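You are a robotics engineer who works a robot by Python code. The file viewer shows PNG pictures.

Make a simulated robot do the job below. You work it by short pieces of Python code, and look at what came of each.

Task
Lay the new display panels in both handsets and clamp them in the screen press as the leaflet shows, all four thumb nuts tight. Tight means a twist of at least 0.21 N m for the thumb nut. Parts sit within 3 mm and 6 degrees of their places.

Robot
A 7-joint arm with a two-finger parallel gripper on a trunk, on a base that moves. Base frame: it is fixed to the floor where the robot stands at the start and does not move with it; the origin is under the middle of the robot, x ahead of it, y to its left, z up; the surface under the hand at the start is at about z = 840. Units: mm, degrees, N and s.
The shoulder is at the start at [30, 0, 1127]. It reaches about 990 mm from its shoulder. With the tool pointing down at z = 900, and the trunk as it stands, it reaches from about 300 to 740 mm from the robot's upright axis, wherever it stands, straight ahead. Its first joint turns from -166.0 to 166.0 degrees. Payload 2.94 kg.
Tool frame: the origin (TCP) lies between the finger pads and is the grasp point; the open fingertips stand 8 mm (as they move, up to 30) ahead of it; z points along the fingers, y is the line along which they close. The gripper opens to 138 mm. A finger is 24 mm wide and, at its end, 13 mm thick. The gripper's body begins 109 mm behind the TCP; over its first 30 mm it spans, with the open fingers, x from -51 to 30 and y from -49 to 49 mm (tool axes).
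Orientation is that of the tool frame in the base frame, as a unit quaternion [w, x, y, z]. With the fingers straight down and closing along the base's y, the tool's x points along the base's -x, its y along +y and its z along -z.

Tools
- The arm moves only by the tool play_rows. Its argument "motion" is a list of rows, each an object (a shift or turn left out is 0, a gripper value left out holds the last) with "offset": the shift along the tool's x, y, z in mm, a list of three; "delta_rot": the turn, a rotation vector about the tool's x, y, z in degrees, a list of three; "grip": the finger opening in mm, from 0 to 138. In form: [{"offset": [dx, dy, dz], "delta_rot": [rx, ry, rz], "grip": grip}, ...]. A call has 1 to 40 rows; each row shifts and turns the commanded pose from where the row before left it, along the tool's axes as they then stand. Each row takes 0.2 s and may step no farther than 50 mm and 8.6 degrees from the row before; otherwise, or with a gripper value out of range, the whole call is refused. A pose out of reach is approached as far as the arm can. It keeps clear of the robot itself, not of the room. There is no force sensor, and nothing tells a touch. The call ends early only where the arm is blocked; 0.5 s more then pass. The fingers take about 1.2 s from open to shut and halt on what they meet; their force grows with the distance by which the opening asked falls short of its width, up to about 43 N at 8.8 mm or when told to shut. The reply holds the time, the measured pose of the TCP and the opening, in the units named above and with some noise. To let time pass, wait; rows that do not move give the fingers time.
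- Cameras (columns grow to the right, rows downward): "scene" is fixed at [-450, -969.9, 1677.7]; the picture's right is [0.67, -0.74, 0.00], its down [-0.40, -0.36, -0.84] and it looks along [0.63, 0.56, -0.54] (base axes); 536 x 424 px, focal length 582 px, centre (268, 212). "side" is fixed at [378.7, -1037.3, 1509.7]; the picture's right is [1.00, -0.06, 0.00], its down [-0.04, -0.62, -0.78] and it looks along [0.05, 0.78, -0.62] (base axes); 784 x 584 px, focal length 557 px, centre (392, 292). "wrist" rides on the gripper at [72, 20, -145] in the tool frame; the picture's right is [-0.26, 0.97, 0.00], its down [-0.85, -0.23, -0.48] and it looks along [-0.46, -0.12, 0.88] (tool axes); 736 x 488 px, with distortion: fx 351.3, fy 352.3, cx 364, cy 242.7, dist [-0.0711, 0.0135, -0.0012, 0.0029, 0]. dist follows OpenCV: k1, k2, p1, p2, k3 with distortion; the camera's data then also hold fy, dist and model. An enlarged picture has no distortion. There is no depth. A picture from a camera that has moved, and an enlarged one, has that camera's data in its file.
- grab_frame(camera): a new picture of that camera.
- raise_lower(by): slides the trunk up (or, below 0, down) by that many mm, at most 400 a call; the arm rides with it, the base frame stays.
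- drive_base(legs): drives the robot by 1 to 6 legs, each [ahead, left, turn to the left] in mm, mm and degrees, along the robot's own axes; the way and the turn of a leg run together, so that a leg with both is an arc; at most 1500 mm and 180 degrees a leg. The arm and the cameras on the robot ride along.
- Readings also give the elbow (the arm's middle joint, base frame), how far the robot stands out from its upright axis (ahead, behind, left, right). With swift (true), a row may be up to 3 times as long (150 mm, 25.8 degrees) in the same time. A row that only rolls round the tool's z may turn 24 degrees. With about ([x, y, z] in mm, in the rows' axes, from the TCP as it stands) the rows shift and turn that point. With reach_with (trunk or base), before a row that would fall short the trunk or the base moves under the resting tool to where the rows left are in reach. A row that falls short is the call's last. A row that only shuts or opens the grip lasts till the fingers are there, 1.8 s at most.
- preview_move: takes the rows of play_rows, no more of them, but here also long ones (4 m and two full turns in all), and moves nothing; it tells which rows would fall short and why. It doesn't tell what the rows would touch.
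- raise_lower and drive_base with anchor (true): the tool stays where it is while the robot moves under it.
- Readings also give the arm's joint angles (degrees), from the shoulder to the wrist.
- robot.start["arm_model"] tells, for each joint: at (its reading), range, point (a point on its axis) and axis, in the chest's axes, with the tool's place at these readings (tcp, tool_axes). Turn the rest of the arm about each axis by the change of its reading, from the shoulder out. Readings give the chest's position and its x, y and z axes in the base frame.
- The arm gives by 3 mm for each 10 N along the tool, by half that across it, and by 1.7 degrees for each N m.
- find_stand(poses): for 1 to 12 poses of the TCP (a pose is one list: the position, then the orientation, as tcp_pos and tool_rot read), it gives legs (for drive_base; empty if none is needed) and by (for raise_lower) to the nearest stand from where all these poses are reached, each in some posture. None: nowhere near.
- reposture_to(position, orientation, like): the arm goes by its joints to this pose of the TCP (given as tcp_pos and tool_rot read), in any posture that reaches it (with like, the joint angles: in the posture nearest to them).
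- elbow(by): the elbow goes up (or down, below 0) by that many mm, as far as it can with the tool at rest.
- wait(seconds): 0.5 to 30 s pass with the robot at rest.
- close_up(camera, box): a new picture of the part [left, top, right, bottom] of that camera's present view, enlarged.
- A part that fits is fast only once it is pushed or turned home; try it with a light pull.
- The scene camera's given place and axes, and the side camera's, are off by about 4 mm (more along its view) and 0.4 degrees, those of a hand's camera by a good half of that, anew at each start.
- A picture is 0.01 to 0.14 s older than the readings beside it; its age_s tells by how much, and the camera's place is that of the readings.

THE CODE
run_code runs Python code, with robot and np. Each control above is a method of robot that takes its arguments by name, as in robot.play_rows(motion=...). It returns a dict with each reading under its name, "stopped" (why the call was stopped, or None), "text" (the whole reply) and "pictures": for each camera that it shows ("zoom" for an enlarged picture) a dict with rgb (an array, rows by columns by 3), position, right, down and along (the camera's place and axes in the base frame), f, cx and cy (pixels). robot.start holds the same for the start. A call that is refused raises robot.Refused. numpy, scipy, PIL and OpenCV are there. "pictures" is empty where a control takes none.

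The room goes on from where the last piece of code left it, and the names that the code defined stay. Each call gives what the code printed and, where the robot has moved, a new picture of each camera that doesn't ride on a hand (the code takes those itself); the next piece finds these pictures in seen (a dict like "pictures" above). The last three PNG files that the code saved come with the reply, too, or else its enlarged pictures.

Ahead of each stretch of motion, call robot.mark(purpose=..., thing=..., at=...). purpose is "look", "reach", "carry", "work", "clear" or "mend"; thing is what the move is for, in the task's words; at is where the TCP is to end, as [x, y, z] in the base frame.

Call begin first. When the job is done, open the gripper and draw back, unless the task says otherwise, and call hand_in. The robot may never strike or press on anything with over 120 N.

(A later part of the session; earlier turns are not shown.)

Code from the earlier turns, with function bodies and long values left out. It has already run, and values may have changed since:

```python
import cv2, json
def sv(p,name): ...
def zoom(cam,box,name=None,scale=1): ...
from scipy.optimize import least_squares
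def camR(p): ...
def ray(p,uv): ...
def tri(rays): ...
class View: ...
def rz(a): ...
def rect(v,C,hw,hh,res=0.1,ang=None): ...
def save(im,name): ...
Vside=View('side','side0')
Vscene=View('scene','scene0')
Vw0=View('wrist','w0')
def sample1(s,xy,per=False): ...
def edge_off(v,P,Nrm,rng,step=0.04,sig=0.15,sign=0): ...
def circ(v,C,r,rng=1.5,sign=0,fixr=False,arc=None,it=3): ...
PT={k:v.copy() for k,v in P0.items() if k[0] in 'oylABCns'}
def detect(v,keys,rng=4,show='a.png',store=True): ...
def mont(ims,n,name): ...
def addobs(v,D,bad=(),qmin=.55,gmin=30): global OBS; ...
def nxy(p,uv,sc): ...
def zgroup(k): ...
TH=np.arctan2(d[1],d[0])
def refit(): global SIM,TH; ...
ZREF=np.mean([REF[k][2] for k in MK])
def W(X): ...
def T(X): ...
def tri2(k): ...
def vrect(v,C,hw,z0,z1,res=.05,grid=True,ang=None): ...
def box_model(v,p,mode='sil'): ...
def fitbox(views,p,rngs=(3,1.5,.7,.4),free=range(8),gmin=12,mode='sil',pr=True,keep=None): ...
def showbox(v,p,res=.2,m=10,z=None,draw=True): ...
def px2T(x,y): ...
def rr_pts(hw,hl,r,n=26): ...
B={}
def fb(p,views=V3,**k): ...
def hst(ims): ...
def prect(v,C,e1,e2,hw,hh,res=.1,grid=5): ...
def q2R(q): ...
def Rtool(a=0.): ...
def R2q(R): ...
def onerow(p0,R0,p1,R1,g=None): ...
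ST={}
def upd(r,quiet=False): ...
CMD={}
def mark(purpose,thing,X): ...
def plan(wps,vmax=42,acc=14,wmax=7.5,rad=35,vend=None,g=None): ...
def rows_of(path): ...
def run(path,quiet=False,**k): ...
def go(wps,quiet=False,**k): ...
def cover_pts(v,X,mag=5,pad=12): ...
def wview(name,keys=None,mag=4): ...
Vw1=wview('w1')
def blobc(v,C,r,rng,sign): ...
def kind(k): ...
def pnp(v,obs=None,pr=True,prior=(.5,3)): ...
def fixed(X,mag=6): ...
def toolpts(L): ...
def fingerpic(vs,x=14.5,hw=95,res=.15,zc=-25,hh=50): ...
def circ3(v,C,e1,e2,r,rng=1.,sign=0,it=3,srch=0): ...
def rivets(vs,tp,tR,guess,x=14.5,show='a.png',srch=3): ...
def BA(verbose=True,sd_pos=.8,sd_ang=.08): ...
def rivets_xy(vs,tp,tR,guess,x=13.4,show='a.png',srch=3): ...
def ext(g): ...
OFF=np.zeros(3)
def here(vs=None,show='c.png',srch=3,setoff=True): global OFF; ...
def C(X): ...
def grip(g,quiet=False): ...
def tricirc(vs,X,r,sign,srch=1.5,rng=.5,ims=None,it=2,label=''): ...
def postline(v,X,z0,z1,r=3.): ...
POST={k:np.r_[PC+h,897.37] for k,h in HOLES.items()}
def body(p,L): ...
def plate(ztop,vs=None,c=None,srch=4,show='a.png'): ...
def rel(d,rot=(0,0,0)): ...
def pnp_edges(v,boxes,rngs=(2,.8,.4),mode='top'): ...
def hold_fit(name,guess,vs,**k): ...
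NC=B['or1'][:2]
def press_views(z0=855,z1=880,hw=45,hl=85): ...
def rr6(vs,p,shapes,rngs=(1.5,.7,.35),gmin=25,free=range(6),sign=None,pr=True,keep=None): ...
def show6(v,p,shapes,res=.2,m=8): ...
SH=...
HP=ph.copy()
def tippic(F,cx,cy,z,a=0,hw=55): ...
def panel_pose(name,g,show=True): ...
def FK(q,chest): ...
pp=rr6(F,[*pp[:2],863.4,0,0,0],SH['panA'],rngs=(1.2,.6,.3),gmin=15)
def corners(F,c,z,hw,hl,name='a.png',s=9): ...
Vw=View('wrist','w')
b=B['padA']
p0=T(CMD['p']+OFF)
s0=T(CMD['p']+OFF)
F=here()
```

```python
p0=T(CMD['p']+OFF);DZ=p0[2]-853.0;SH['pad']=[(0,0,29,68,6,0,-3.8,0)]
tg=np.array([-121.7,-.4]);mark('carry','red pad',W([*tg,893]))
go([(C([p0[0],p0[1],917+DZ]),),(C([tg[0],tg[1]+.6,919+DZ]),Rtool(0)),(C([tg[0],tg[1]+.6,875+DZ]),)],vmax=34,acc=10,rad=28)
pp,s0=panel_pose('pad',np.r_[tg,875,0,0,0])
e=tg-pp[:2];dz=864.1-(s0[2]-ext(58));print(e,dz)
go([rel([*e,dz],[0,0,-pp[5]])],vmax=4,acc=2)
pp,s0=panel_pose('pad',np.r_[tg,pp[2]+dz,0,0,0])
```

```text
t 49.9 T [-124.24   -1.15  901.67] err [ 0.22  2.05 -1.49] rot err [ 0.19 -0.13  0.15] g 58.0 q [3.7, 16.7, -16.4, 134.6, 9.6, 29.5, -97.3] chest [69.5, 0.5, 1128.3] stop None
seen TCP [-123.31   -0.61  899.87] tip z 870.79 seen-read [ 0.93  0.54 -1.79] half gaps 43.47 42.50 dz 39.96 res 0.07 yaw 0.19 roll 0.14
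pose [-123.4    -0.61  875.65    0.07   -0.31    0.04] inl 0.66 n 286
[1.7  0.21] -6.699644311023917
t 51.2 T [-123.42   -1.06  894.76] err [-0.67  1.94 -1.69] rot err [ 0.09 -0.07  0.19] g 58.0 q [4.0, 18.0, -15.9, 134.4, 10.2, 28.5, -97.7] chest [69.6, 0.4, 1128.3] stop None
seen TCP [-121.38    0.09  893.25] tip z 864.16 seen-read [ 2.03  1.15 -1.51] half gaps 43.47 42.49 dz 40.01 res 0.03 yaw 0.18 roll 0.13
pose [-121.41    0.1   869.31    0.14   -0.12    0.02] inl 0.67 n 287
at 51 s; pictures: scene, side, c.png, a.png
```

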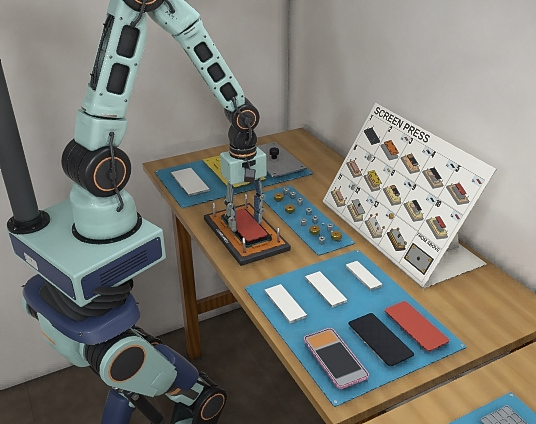

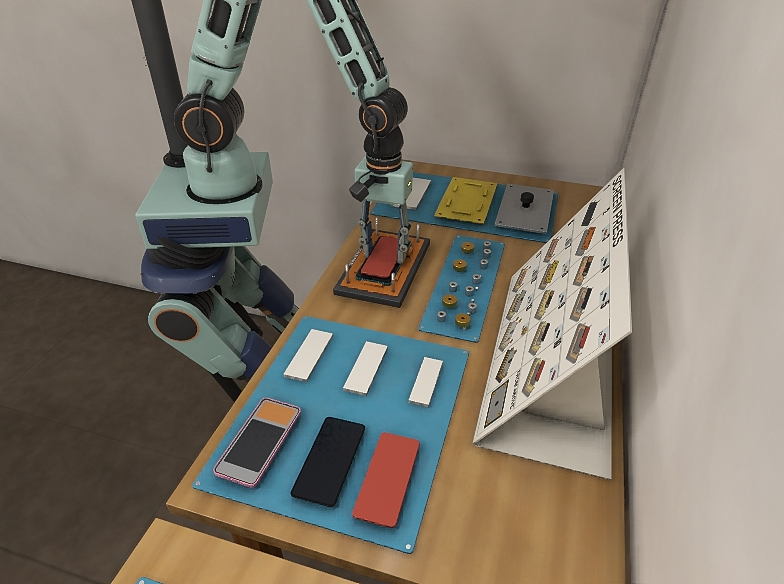

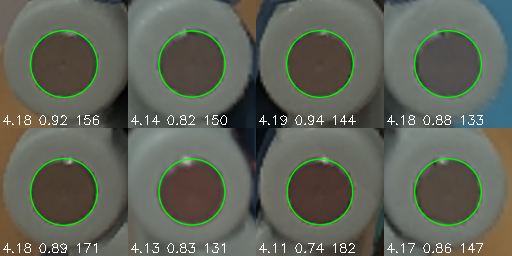

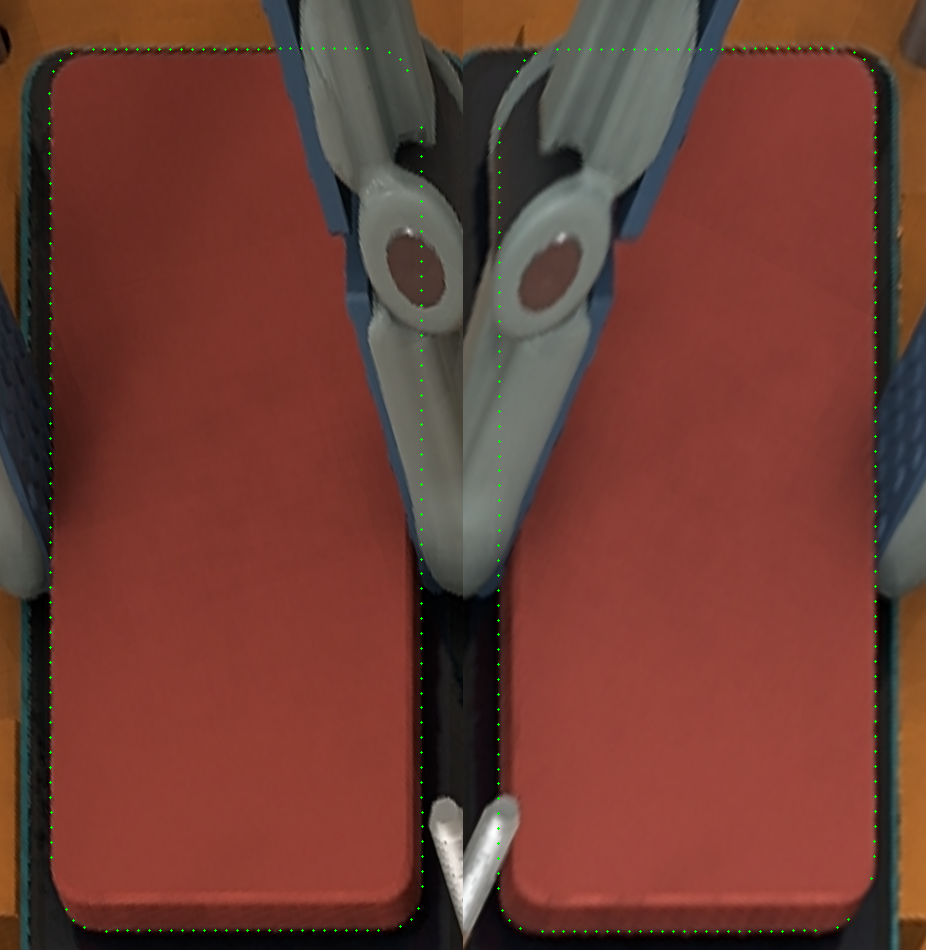

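```python
mark('clear','red pad',W([*tg,945]))
grip(66)
ims=[];PEG=[]
for g in[(73,15),(73,-25),(73,-65),(73,-105)]:
    X,e=tricirc([Vw0,Vw1,Vside],W([*g,847.5]),1.5,-1,3.5,.5,ims);PEG.append(T(X));print(T(X),np.round(e,2))
save(rect(Vw1,W([48,0,847.5]),55,165,.3),'b.png')
SP={k:T(PT[k]) for k in PT if k[0] in 'sn'}
def reach_round(k,g_open,g_hold,tipz,a=0,thing='spacer',hover=True,zc=948):
    s=SP[k];mark('reach',thing,W([s[0],s[1],tipz+ext(g_hold)]))
    p0=T(CMD['p']+OFF)
    go([(C([p0[0],p0[1],zc]),),(C([s[0],s[1],zc]),Rtool(a),g_open),(C([s[0],s[1],861+ext(g_open)]),)],vmax=38,acc=11,rad=30)
reach_round('s3',26,16,847.3)
F=here()
F2=press_views(860,870,40);rr6(F2,[*tg,868.3,0,0,0],SH['pad'],rngs=(1,.5,.3))
```

```text
t 51.7 T [-123.54   -1.    894.66] err [-0.8   2.   -1.79] rot err [ 0.12 -0.22  0.19] g 66.1 q [4.0, 17.9, -15.9, 134.5, 10.2, 28.4, -97.7] chest [69.5, 0.5, 1128.3] stop None
[ 73.3   20.09 846.47] [0.03 0.04 0.03]
[ 73.23 -20.01 846.57] [0.02 0.02 0.  ]
[ 73.13 -60.23 846.65] [0.15 0.09 0.06]
[  73.72 -100.32  845.1 ] [0.22 0.37 0.21]
t 54.5 T [ 71.99  59.27 894.56] err [0.05 2.46 0.51] rot err [ 0.03 -0.16 -0.07] g 25.2 q [3.2, 40.3, -13.4, 93.7, 11.8, 47.3, -90.9] chest [69.5, 0.5, 1127.9] stop None
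seen TCP [ 72.56  60.12 893.24] tip z 863.43 seen-read [ 0.57  0.86 -1.32] half gaps 27.53 26.52 dz 39.99 res 0.05 yaw -0.03 roll 0.10
pose [-121.49   -0.07  868.12    0.      0.05    0.08] inl 0.90 n 341
at 55 s; pictures: scene, side, b.png, c.png
```

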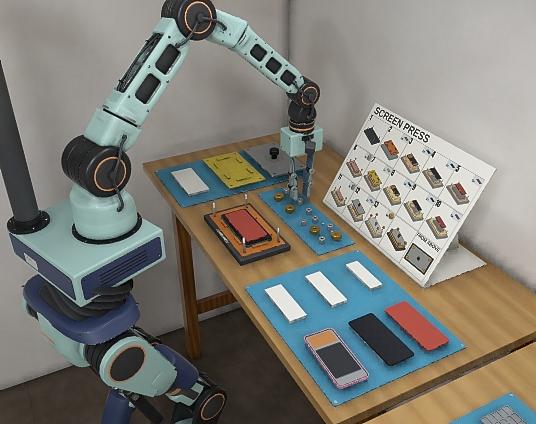

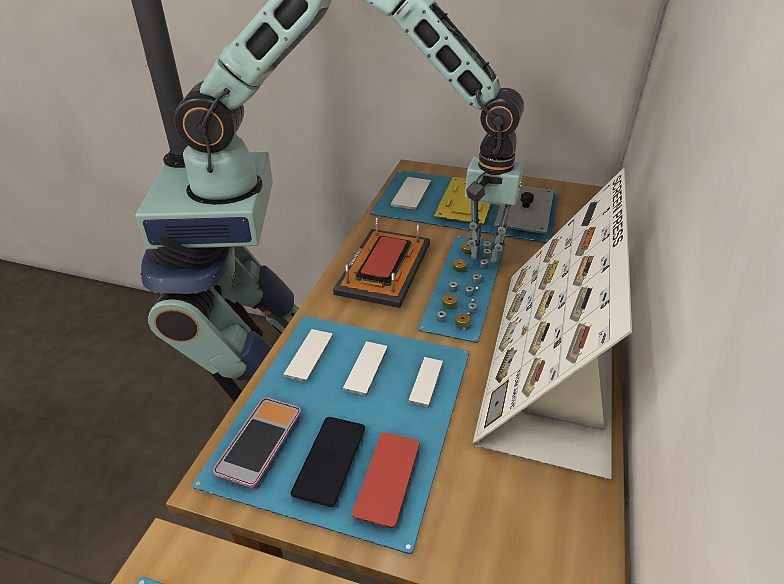

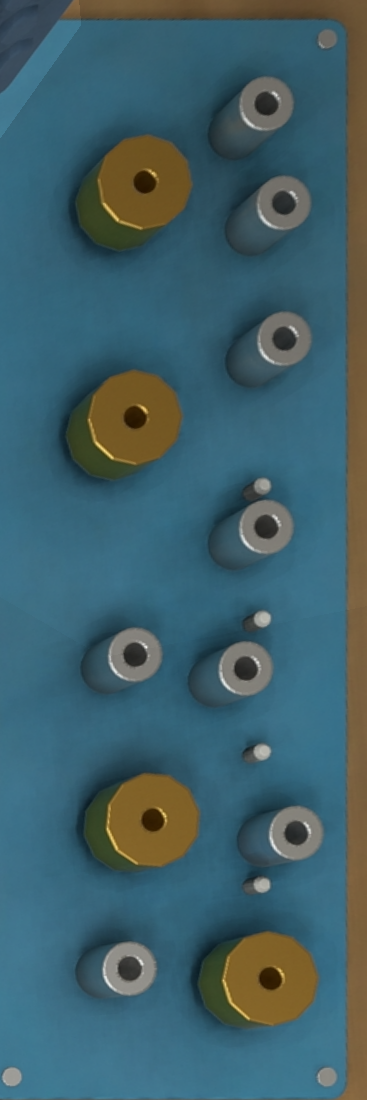

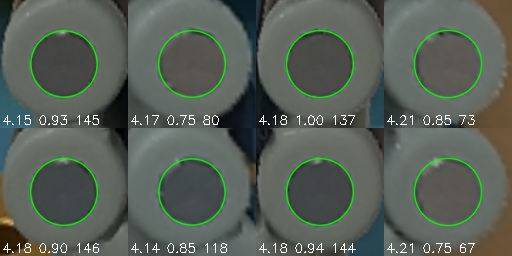

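```python
def take_round(k,g_hold,g_ask,tipz,check=True):
    s=SP[k];go([(C([s[0],s[1],tipz+ext(g_hold)]),)],vmax=8,acc=4);grip(g_ask)
    if abs(ST['g']-g_hold)>1.5: raise RuntimeError('grip width')
def carry_round(post,below,zb=903,zc=912,thing='spacer',a=0,zend=None):
    P=POST[post];p0=T(CMD['p']+OFF);mark('carry',thing,W([P[0],P[1],(zend or zb)+below]))
    go([(C([p0[0],p0[1],zc+below]),),(C([P[0],P[1],zc+4+below]),Rtool(a)),(C([P[0],P[1],zb+below]),)],vmax=34,acc=10,rad=28)
def held_round(post,ztop,r,show='a.png',srch=3,ro=None):
    P=POST[post];F=fixed(W([[P[0]+a,P[1]+b,z] for a in(-32,32) for b in(-15,15) for z in(880,ztop+75)]));here(F,show=None)
    s0=T(CMD['p']+OFF);ims=[];X,e=tricirc(F,W([s0[0],s0[1],s0[2]-DZ]),r,1,srch,.5,ims);X=T(X)
    print('top at',X,np.round(e,2),'minus TCP',X-s0,'to go',P[:2]-X[:2])
    save(np.vstack([hst([vrect(v,W(P),16,890,X[2]+10,.08) for v in F]),np.pad(np.hstack(ims),((0,0),(0,800-256),(0,0)))]),show)
    return X,s0
take_round('s3',16,11,847.5);F=here();s0=T(CMD['p']+OFF);DZ=s0[2]-854.27;print(DZ,SP['s3']-s0)
carry_round('fl',DZ+13.6,zend=857)
X,s0=held_round('fl',917,3.5)
```

```text
t 55.8 T [ 73.1   58.29 877.33] err [ 0.43  1.72 -0.31] rot err [ 0.03 -0.16 -0.07] g 25.2 q [3.7, 42.1, -12.9, 93.7, 12.1, 45.4, -91.1] chest [69.5, 0.5, 1127.9] stop None
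t 56.9 T [ 73.19  58.33 877.23] err [ 0.52  1.75 -0.41] rot err [-0.04 -0.25 -0.07] g 15.9 q [3.7, 42.1, -12.9, 93.7, 12.1, 45.4, -91.1] chest [69.5, 0.5, 1127.9] stop None
seen TCP [ 73.84  59.93 876.14] tip z 846.81 seen-read [ 0.64  1.59 -1.09] half gaps 22.33 21.33 dz 40.04 res 0.05 yaw -0.11 roll 0.16
21.867042772691093 [ -0.54  -0.03 -21.86]
t 60.2 T [-169.22   88.3   936.12] err [ 0.12  1.51 -3.84] rot err [ 0.03 -0.16 -0.07] g 15.4 q [-12.1, 7.5, -14.0, 138.2, 3.2, 34.4, -73.7] chest [69.5, 0.5, 1128.0] stop None
seen TCP [-168.03   89.23  936.23] tip z 906.95 seen-read [1.19 0.93 0.11] half gaps 22.22 21.24 dz 39.99 res 0.06 yaw -0.03 roll 0.08
top at [-167.54   95.71  911.74] [0.01 0.01] minus TCP [  0.48   6.49 -24.5 ] to go [-0.64 -5.58]
at 60 s; pictures: scene, side, c.png, a.png
```

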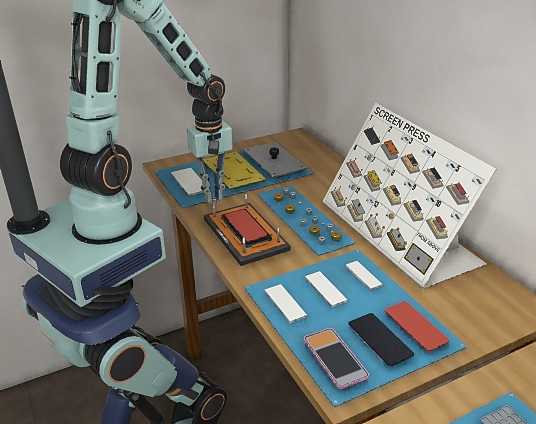

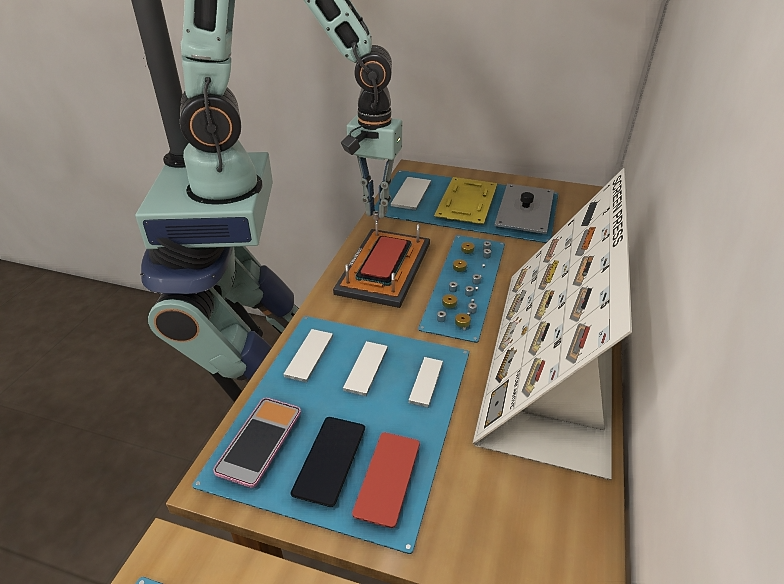

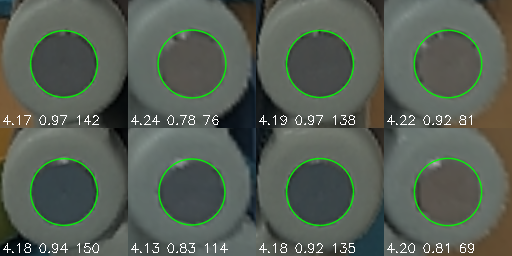

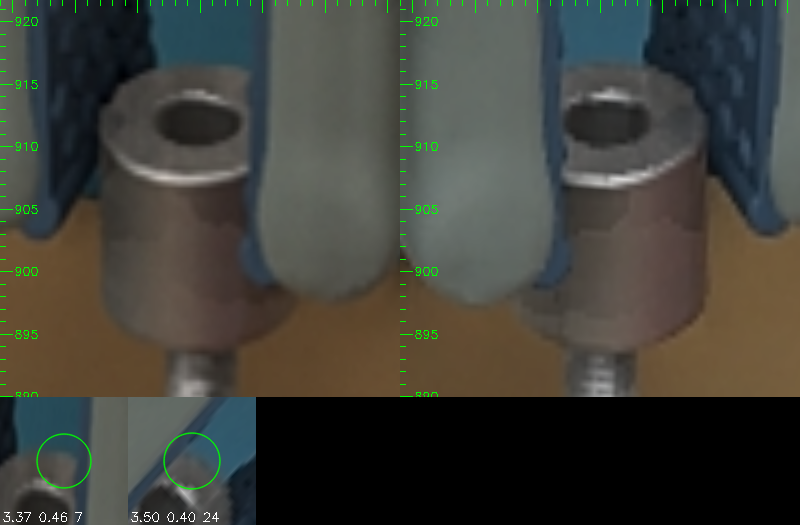

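```python
def ringscore(v,Cc,r,sign=1):
    a=np.linspace(0,2*np.pi,48,endpoint=False);N=np.c_[np.cos(a),np.sin(a),0*a];Cc=np.atleast_2d(Cc)
    X=Cc[:,None,:]+np.concatenate([(r-.35)*N,(r+.35)*N])[None];I=sample1(v,v.proj(X)).mean(2)
    return np.tanh(sign*(I[:,48:]-I[:,:48])/15).mean(1)
def find_ring(F,X0,r,dxy=2.5,dz=4):
    g=np.stack(np.meshgrid(np.arange(-dxy,dxy+.01,.33),np.arange(-dxy,dxy+.01,.33),np.arange(-dz,dz+.01,.33)),-1).reshape(-1,3)+X0
    sc=sum(ringscore(v,W(g),r) for v in F);return g[sc.argmax()],sc.max()/len(F)
def held_round(post,r,F=None,show='a.png',dz=4):
    global DZ
    P=POST[post];zt=T(CMD['p']+OFF)[2]-DZ
    if F is None: F=fixed(W([[P[0]+a,P[1]+b,z] for a in(-36,36) for b in(-15,15) for z in(885,zt+80)]))
    here(F,show=None);s0=T(CMD['p']+OFF);ims=[];X,sc=find_ring(F,s0-[0,0,DZ],r,dz=dz);X,e=tricirc(F,W(X),r,1,.5,.4,ims);X=T(X)
    print('top at',X,np.round(e,2),'score %.2f'%sc,'minus TCP',X-s0,'to go',P[:2]-X[:2]);DZ=s0[2]-X[2]
    save(np.vstack([hst([vrect(v,W(P),16,min(888,X[2]-20),X[2]+10,.08) for v in F]),np.pad(np.hstack(ims),((0,0),(0,800-256),(0,0)))]),show)
    return X,s0
X,s0=held_round('fl',3.5)
Vw=View('wrist');Vw.cover(W([X+[a,b_,0] for a in(-15,15) for b_ in(-15,15)]),6);sv(Vw.tiles[0],'b.png')
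```

```text
seen TCP [-168.04   89.17  936.22] tip z 906.95 seen-read [1.18 0.87 0.1 ] half gaps 22.21 21.24 dz 39.99 res 0.04 yaw -0.07 roll 0.11
top at [-168.12   89.    911.27] [0.06 0.06] score 0.90 minus TCP [ -0.08  -0.17 -24.95] to go [-0.06  1.13]
at 60 s; pictures: a.png, b.png
```

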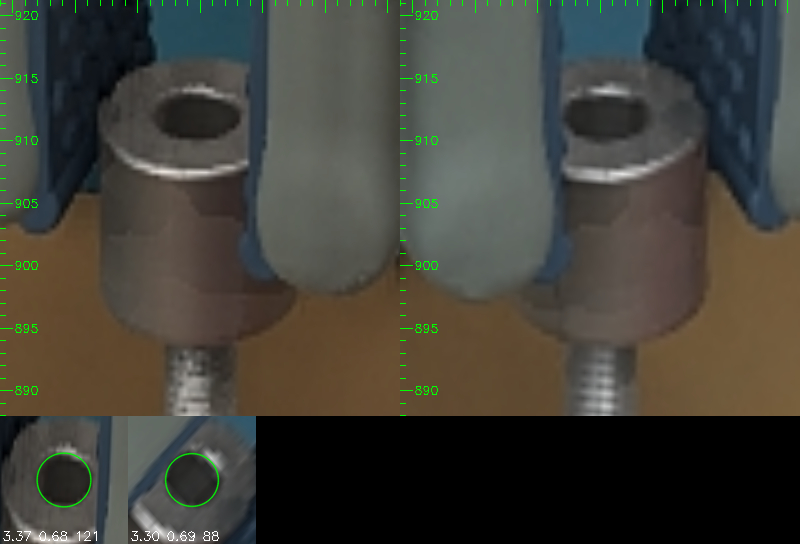

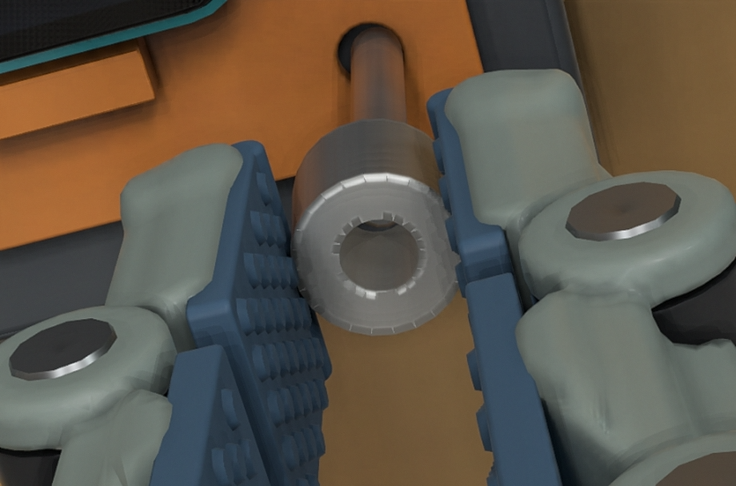

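```python
def lower_round(post,X,zbot,h,vm=9):
    e=POST[post][:2]-X[:2];gap=X[2]-h-897.37
    go([rel([*e,-max(0,gap-1.)]),rel([*e,zbot+h-X[2]])],vmax=vm,acc=2.5,rad=.7)
lower_round('fl',X,856.8,13.6)
def look_post(post,z0=850,z1=900,name='a.png',F=None):
    P=POST[post]
    if F is None: F=fixed(W([[P[0]+a,P[1]+b,z] for a in(-30,30) for b in(-15,15) for z in(z0,z1+40)]))
    save(hst([vrect(v,W(P),25,z0,z1,.09) for v in F]),name);return F
F=look_post('fl');here(F,show=None)
```

```text
t 62.3 T [-168.3    89.82  896.26] err [ 1.1   1.91 -2.77] rot err [-0.04 -0.25 -0.07] g 15.4 q [-10.3, 14.4, -12.3, 139.6, 6.8, 26.4, -76.9] chest [69.5, 0.5, 1128.0] stop None
seen TCP [-167.6    90.11  895.25] tip z 865.97 seen-read [ 0.7   0.29 -1.01] half gaps 22.21 21.21 dz 40.01 res 0.02 yaw -0.11 roll 0.16
at 62 s; pictures: scene, side, a.png
```

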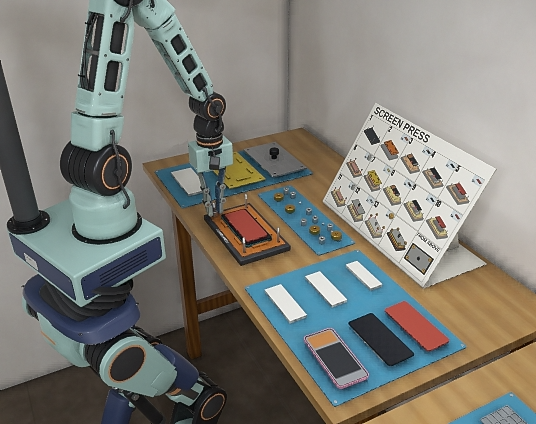

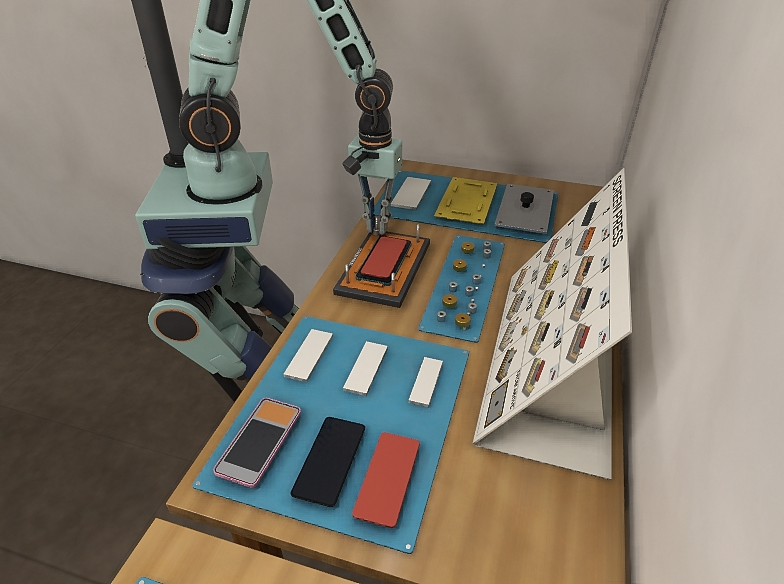

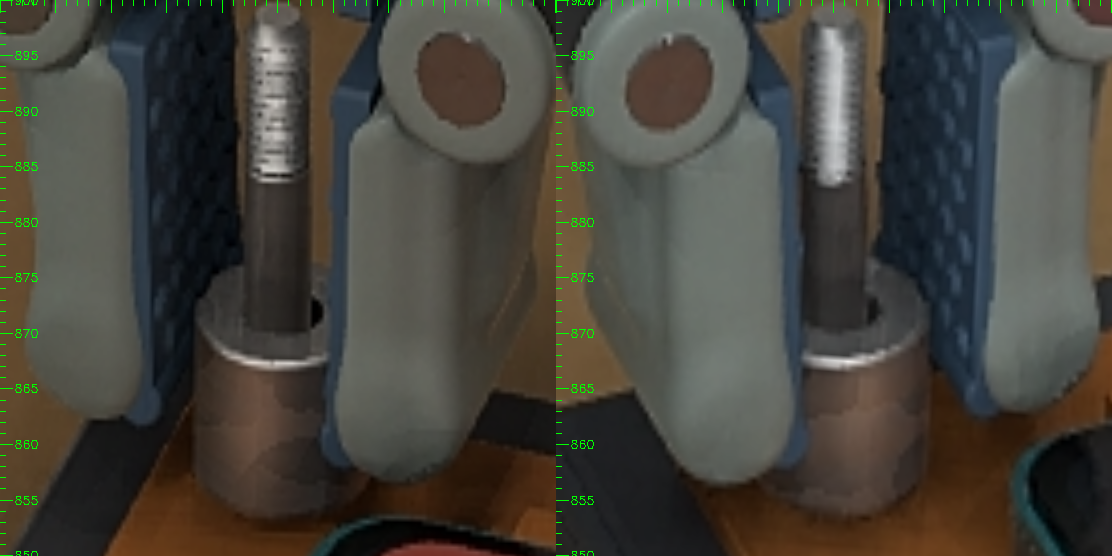

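```python
def release(g,thing,zc=948):
    p0=T(CMD['p']+OFF);mark('clear',thing,W([p0[0],p0[1],zc]));grip(g)
release(25,'spacer')
reach_round('s2',25,16,847.3);F=here(show=None)
take_round('s2',16,7,847.2);F=here(show=None);s0=T(CMD['p']+OFF);DZ=s0[2]-854.27;print(DZ,SP['s2']-s0)
carry_round('fr',DZ+13.6,zb=905,zc=914,zend=857)
X,s0=held_round('fr',3.4)
look_post('fl',name='b.png')
```

```text
t 62.9 T [-168.26   89.73  896.16] err [ 1.14  1.81 -2.87] rot err [ 0.03 -0.16 -0.07] g 24.8 q [-10.3, 14.4, -12.3, 139.6, 6.8, 26.4, -77.0] chest [69.5, 0.5, 1128.0] stop None
t 66.0 T [ 72.92 100.6  892.95] err [ 1.55  2.66 -1.64] rot err [ 0.03 -0.16 -0.17] g 24.8 q [0.0, 41.5, -12.3, 91.5, 10.9, 48.0, -85.8] chest [69.5, 0.5, 1128.7] stop None
seen TCP [ 74.52 100.7  891.81] tip z 862.02 seen-read [ 1.6   0.1  -1.14] half gaps 27.22 26.23 dz 39.98 res 0.06 yaw -0.12 roll 0.08
t 67.2 T [ 71.48 101.02 877.13] err [ 1.45  3.64 -2.19] rot err [ 0.03 -0.16 -0.07] g 24.8 q [-0.9, 42.9, -13.3, 92.5, 12.5, 46.0, -87.0] chest [71.8, 0.7, 1127.6] stop None
t 68.0 T [ 70.49 100.23 878.43] err [ 0.47  2.85 -0.89] rot err [-0.04 -0.25 -0.07] g 16.0 q [-0.9, 42.8, -13.3, 92.4, 12.5, 46.0, -86.9] chest [71.7, 0.7, 1127.7] stop None
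seen TCP [ 71.85 101.22 877.14] tip z 847.83 seen-read [ 1.35  0.99 -1.29] half gaps 22.30 21.32 dz 40.00 res 0.08 yaw -0.11 roll 0.20
22.86700652516606 [  1.32  -1.08 -22.86]
t 70.7 T [-77.76  89.52 940.93] err [ 0.09  3.23 -2.71] rot err [ 0.03 -0.16 -0.07] g 16.0 q [-6.8, 18.2, -14.0, 122.2, 6.7, 40.3, -81.0] chest [71.7, 0.7, 1127.6] stop None
seen TCP [-76.92  90.22 940.56] tip z 911.23 seen-read [ 0.84  0.7  -0.37] half gaps 22.31 21.33 dz 40.01 res 0.04 yaw -0.08 roll 0.05
top at [-77.17  88.86 917.82] [0.04 0.04] score 0.93 minus TCP [ -0.25  -1.36 -22.74] to go [1.15 1.27]
at 71 s; pictures: scene, side, a.png, b.png
```

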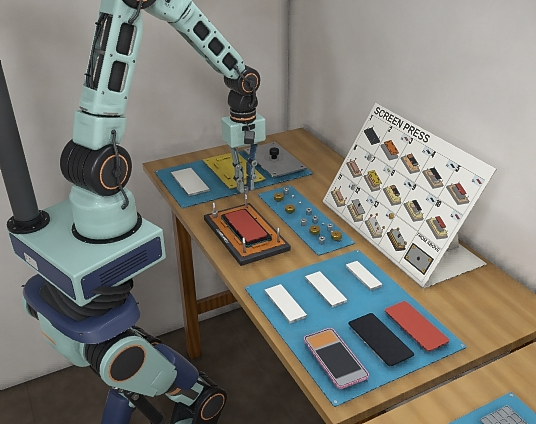

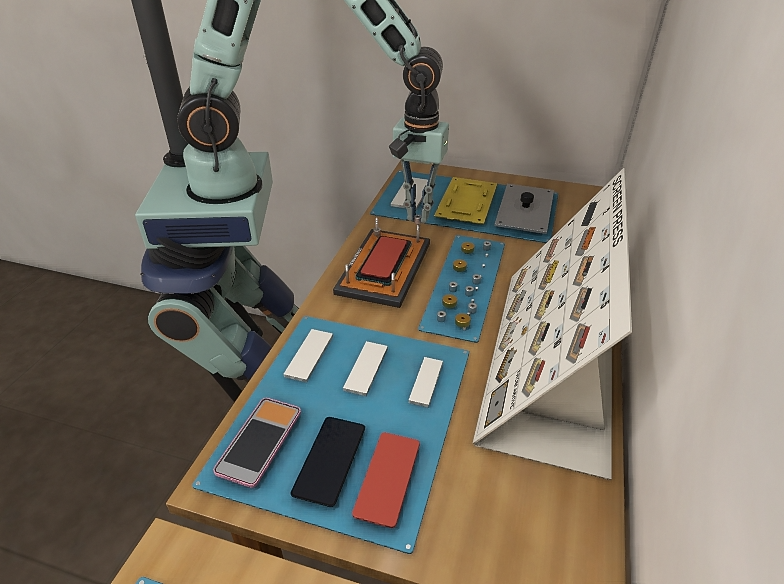

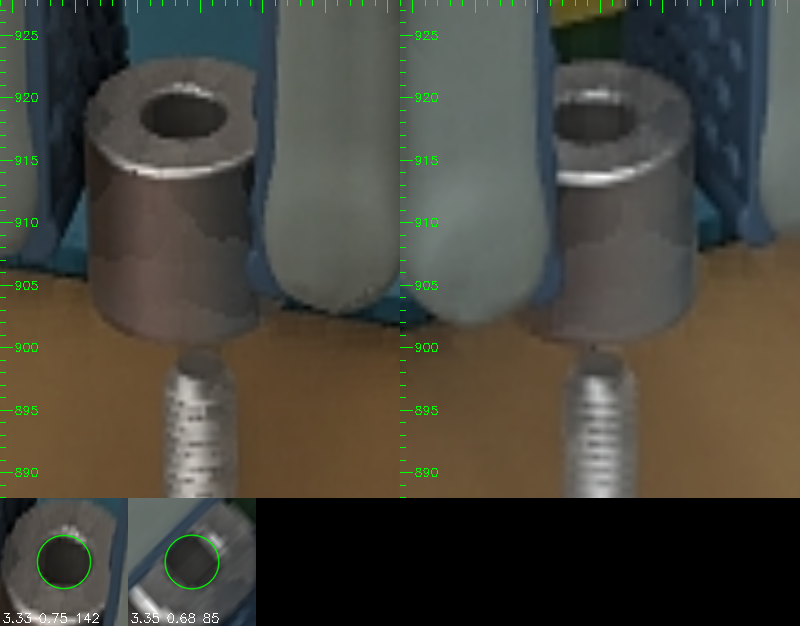

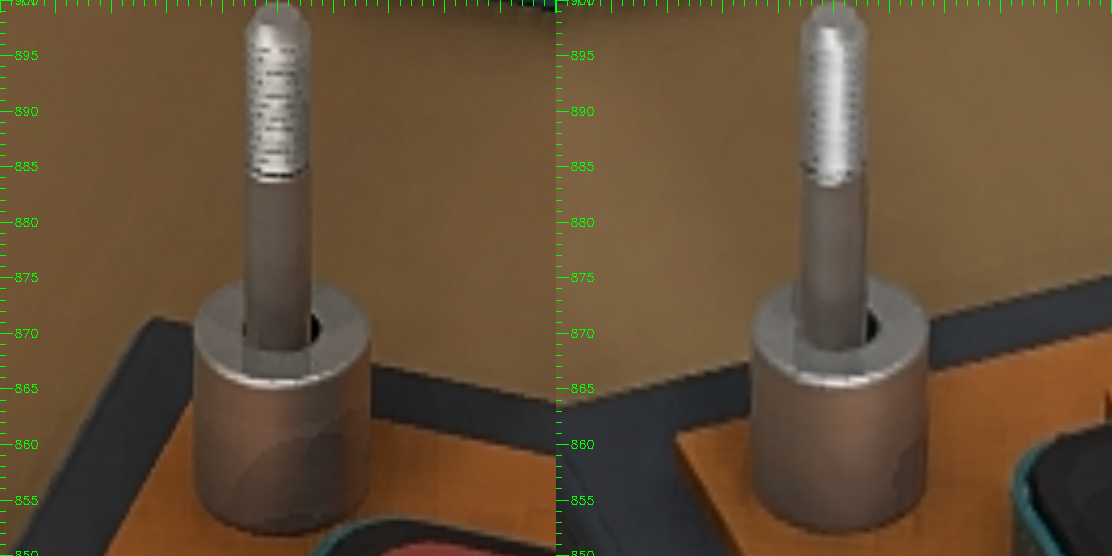

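```python
def cyl(F,X,r,h,rngs=(1.2,.6,.35),free=range(5),pr=True,n=72,gmin=12):
    """p: u,v,ztop,zbot,r from the outline"""
    p=np.array([*X,X[2]-h,r],float);a=np.linspace(0,2*np.pi,n,endpoint=False);N=np.c_[np.cos(a),np.sin(a),0*a];free=list(free)
    for rng in rngs:
        data=[]
        for v in F:
            d=v.pose()[1]-W(p[:3]);d[2]=0;d/=np.linalg.norm(d);c_=N@d;near=c_>0
            P=W(p[:3])+p[4]*N;P[near,2]+=p[3]-p[2];o,g=edge_off(v,P,N,rng);k=(g>gmin)&~((c_<-.9))
            R,c=v.pose();dd=np.c_[v.proj(P+o[:,None]*N),np.ones(n)]@R;data.append((N[k],near[k],dd[k],np.tile(c,(k.sum(),1))))
        Nn,near,dd,c=[np.concatenate(x) for x in zip(*data)]
        def f(x):
            q=p.copy();q[free]=x;C0=W(q[:3]);z=C0[2]+near*(q[3]-q[2]);Q=c+dd*((z-c[:,2])/dd[:,2])[:,None];return np.r_[np.linalg.norm((Q-C0)[:,:2],axis=1)-q[4],(x-p[free])*.02]
        s=least_squares(f,p[free],loss='cauchy',f_scale=.12);p[free]=s.x
    if pr: print('cyl',p,'h %.2f inl %.2f'%(p[2]-p[3],np.mean(np.abs(s.fun)<.2)))
    return p
for k in('s3','s2','s8','s4'): cyl([Vside,Vscene],SP[k],8,13.6)
F=press_views(852,872,60,104)
cyl(F,[*POST['fl'][:2],870.3],8,13.6)
rr6(F,[*NC,855.7,0,0,0],[(0,0,58.08,102.15,.5,0,-2.85,0)],rngs=(1.2,.6,.35))
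save(hst([prect(v,W([-168,80,858]),rz(TH)[:,0],rz(TH)[:,1],22,30,.07,0) for v in F]),'a.png')
```

```text
cyl [ 73.36  60.06 854.25 840.51   7.95] h 13.73 inl 0.88
cyl [ 73.17 100.15 854.36 840.59   7.96] h 13.78 inl 0.87
cyl [  27.59 -126.31  854.28  840.5     7.93] h 13.78 inl 0.93
cyl [ 68.     4.27 854.4  840.57   7.91] h 13.84 inl 0.88
cyl [-167.72   89.72  869.39  855.74    7.91] h 13.65 inl 0.81
pose [-121.34   -0.27  855.38   -0.13    0.07    0.02] inl 0.66 n 326
at 71 s; pictures: a.png
```

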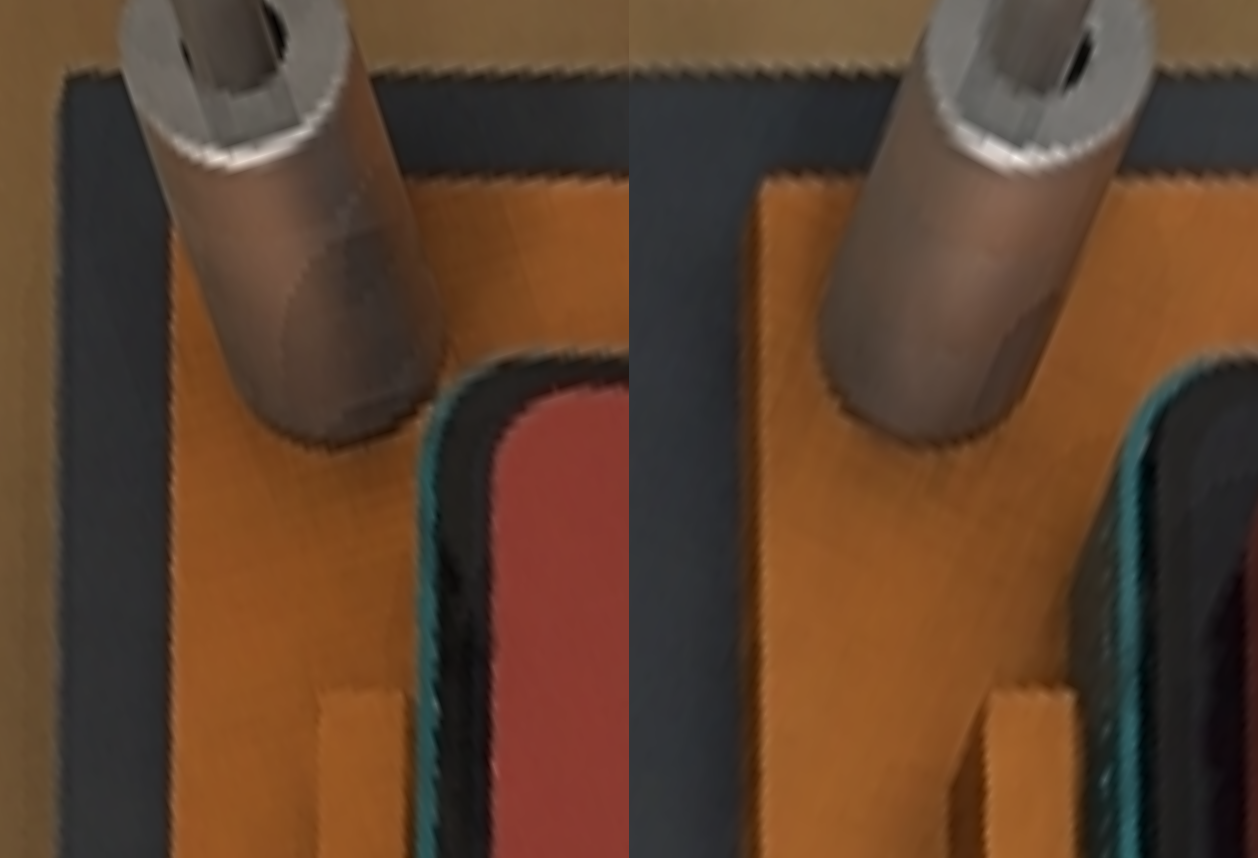

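```python
_vr=vrect
def vrect(v,Cw,hw,z0,z1,res=.05,grid=True,ang=None):
    Cw=np.array(Cw,float);d=v.pose()[1]-Cw;d[2]=0;d/=np.linalg.norm(d);e=np.array([-d[1],d[0],0])
    a=np.arange(-hw,hw,res)+res/2;z=z1-(np.arange(0,z1-z0,res)+res/2);A,Zz=np.meshgrid(a,z)
    X=A[...,None]*e+[Cw[0],Cw[1],0];X[...,2]=(Zz-ZREF)*SIM[1]+SIM[4]
    im=np.ascontiguousarray(np.clip(v.at(X),0,255).astype(np.uint8))
    for zz in range(int(np.ceil(z0)),int(z1)+1):
        y=int((z1-zz)/res);cv2.line(im,(0,y),(12 if zz%5==0 else 5,y),(0,255,0),1)
        if zz%5==0: cv2.putText(im,str(zz),(14,y+4),0,.4,(0,255,0),1)
    for aa in range(-int(hw),int(hw)+1):
        x=int((aa+hw)/res);cv2.line(im,(x,0),(x,12 if aa%5==0 else 5),(0,255,0),1)
    return im
def seat_spacer(post,X,zseat):
    lower_round(post,X,zseat+1.3,13.7)
    F=look_post(post,zseat-6,zseat+44,'b.png');here(F,show=None);s=T(CMD['p']+OFF);print('spacer bottom about',s[2]-DZ-13.7)
    p=cyl(F,[*POST[post][:2],s[2]-DZ],7.92,13.7,free=[0,1,2,3])
    assert abs(s[2]-DZ-13.7-zseat-1.3)<1.5 and abs(p[3]-zseat-1.3)<2
seat_spacer('fr',X,855.7)
release(25,'spacer')
def fetch_spacer(k,post,a=0,zseat=855.7):
    global DZ
    reach_round(k,25,16,847.3,a)
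    if a==0: here(show=None)
    take_round(k,16,7,847.3)
    if a==0: here(show=None)
    s0=T(CMD['p']+OFF);DZ=s0[2]-854.27;print(DZ,SP[k]-s0)
    carry_round(post,DZ+13.6,zb=904.5,zc=914,zend=zseat+1.3)
    return held_round(post,3.4)
X,s0=fetch_spacer('s7','nl')
```

```text
t 72.8 T [-77.1   88.91 896.26] err [-0.41  1.35 -0.19] rot err [ 0.09 -0.07 -0.07] g 16.0 q [-6.5, 24.3, -14.0, 123.3, 10.6, 33.5, -84.5] chest [71.6, 0.9, 1127.2] stop None
seen TCP [-75.81  90.63 894.2 ] tip z 864.85 seen-read [ 1.29  1.71 -2.06] half gaps 22.32 21.31 dz 40.02 res 0.07 yaw -0.08 roll -0.01
spacer bottom about 857.7516968928545
cyl [-75.84  89.9  871.41 857.68   7.92] h 13.73 inl 0.65
t 73.3 T [-76.74  88.51 896.36] err [-0.04  0.96 -0.09] rot err [ 0.09 -0.07 -0.07] g 24.6 q [-6.4, 24.3, -14.0, 123.3, 10.6, 33.5, -84.5] chest [71.7, 0.7, 1127.2] stop None
t 76.3 T [ 77.32 -87.8  890.45] err [ 1.31  1.54 -2.61] rot err [ 0.09 -0.07 -0.07] g 25.1 q [17.8, 41.8, -15.3, 92.1, 13.9, 48.1, -108.0] chest [71.7, 0.7, 1127.4] stop None
seen TCP [ 78.26 -86.72 889.75] tip z 859.90 seen-read [ 0.94  1.07 -0.7 ] half gaps 27.33 26.33 dz 40.05 res 0.06 yaw -0.04 roll -0.09
t 77.4 T [ 75.47 -87.42 877.43] err [ 0.83  1.46 -2.51] rot err [ 0.13  0.19 -0.17] g 25.1 q [18.1, 42.8, -14.8, 92.8, 14.1, 46.3, -108.2] chest [71.7, 0.7, 1127.4] stop None
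t 78.2 T [ 75.19 -88.38 877.83] err [ 0.55  0.5  -2.11] rot err [ 0.16  0.03 -0.17] g 16.2 q [18.1, 42.7, -14.8, 92.8, 14.1, 46.4, -108.2] chest [71.7, 0.7, 1127.4] stop None
seen TCP [ 76.06 -86.57 877.37] tip z 848.01 seen-read [ 0.87  1.81 -0.46] half gaps 22.22 21.25 dz 39.99 res 0.07 yaw -0.03 roll -0.03
23.102166037362394 [  0.83   0.31 -23.1 ]
t 81.3 T [-168.23  -90.47  942.63] err [ 1.37  1.95 -1.14] rot err [ 0.13  0.19 -0.17] g 16.2 q [15.2, 6.2, -21.2, 139.0, 4.1, 35.3, -108.9] chest [71.8, 0.7, 1127.7] stop None
seen TCP [-168.13  -89.29  941.77] tip z 912.40 seen-read [ 0.1   1.17 -0.87] half gaps 22.22 21.23 dz 40.00 res 0.08 yaw -0.06 roll -0.17
top at [-168.03  -89.53  918.95] [0. 0.] score 0.89 minus TCP [  0.11  -0.24 -22.82] to go [-0.15 -0.58]
at 81 s; pictures: scene, side, b.png, a.png
```

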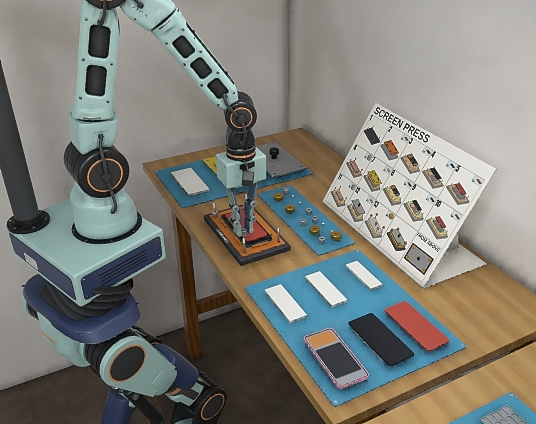

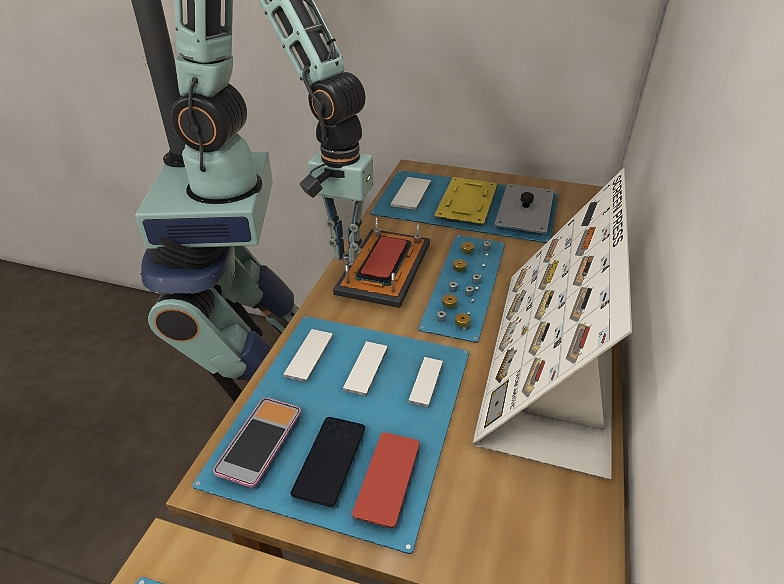

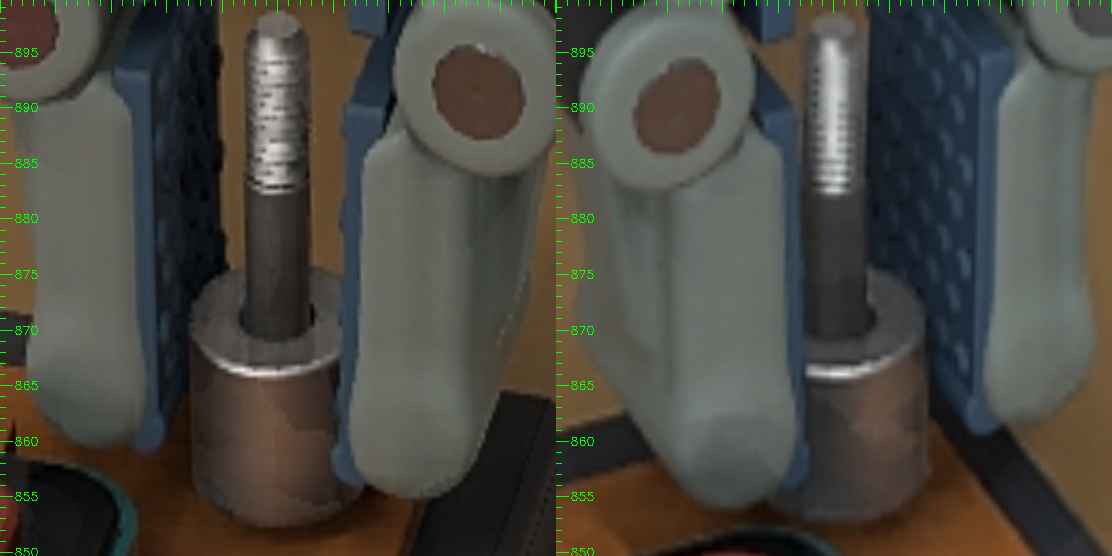

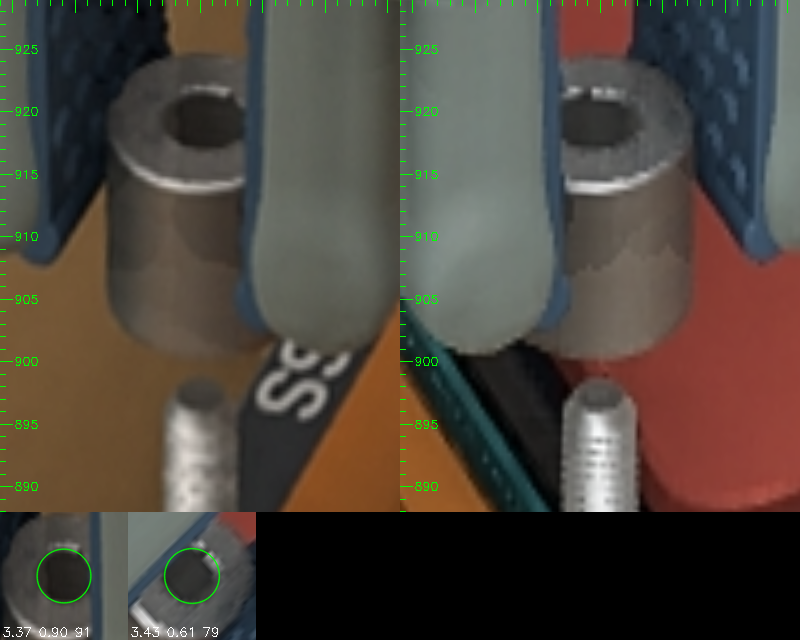

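```python
seat_spacer('nl',X,855.7)
release(25,'spacer')
X,s0=fetch_spacer('s4','nr')
```

```text
t 83.4 T [-169.67  -91.76  893.45] err [ 0.08  1.24 -1.99] rot err [ 0.13  0.19 -0.17] g 16.2 q [18.4, 14.6, -18.5, 140.9, 10.8, 25.7, -115.5] chest [71.8, 0.6, 1127.7] stop None
seen TCP [-168.64  -90.02  892.78] tip z 863.39 seen-read [ 1.03  1.74 -0.67] half gaps 22.20 21.22 dz 40.06 res 0.06 yaw 0.05 roll -0.07
spacer bottom about 856.2613124279214
cyl [-168.71  -89.82  869.87  856.1     7.92] h 13.77 inl 0.66
t 84.0 T [-170.68  -91.92  893.85] err [-0.93  1.07 -1.59] rot err [ 0.22  0.12 -0.17] g 24.8 q [18.6, 14.5, -18.5, 141.0, 10.8, 25.8, -115.6] chest [71.6, 0.7, 1127.7] stop None
t 87.3 T [ 66.52   2.1  892.65] err [-0.33  0.81 -0.83] rot err [ 0.13  0.19 -0.17] g 24.8 q [9.1, 39.6, -13.6, 95.8, 12.2, 46.2, -97.5] chest [71.7, 0.7, 1127.2] stop None
seen TCP [ 67.77   2.91 890.57] tip z 860.76 seen-read [ 1.25  0.81 -2.08] half gaps 27.25 26.24 dz 39.98 res 0.05 yaw 0.02 roll -0.07
t 88.4 T [ 68.6    4.81 877.53] err [ 1.56  2.16 -2.01] rot err [ 0.13  0.19 -0.17] g 24.8 q [9.1, 41.2, -13.1, 95.7, 12.5, 44.6, -97.3] chest [71.8, 0.7, 1127.2] stop None
t 89.2 T [ 68.79   4.88 877.43] err [ 1.75  2.23 -2.11] rot err [ 0.13  0.19 -0.17] g 16.0 q [9.1, 41.2, -13.1, 95.7, 12.5, 44.6, -97.3] chest [71.7, 0.7, 1127.2] stop None
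seen TCP [ 68.72   6.79 875.9 ] tip z 846.59 seen-read [-0.07  1.91 -1.52] half gaps 22.29 21.31 dz 39.93 res 0.08 yaw -0.01 roll -0.11
21.631691252499536 [ -0.76  -2.52 -21.63]
t 92.0 T [-79.99 -92.06 941.83] err [-2.29  2.19 -1.53] rot err [ 0.13  0.19 -0.17] g 16.0 q [16.5, 17.7, -18.0, 123.3, 8.5, 40.3, -109.6] chest [71.2, 1.3, 1127.0] stop None
seen TCP [-78.75 -91.5  940.02] tip z 910.67 seen-read [ 1.24  0.56 -1.81] half gaps 22.31 21.31 dz 39.99 res 0.08 yaw -0.03 roll -0.10
top at [-78.86 -94.1  918.28] [0.14 0.14] score 0.90 minus TCP [ -0.11  -2.6  -21.74] to go [2.84 3.99]
at 92 s; pictures: scene, side, b.png, a.png
```

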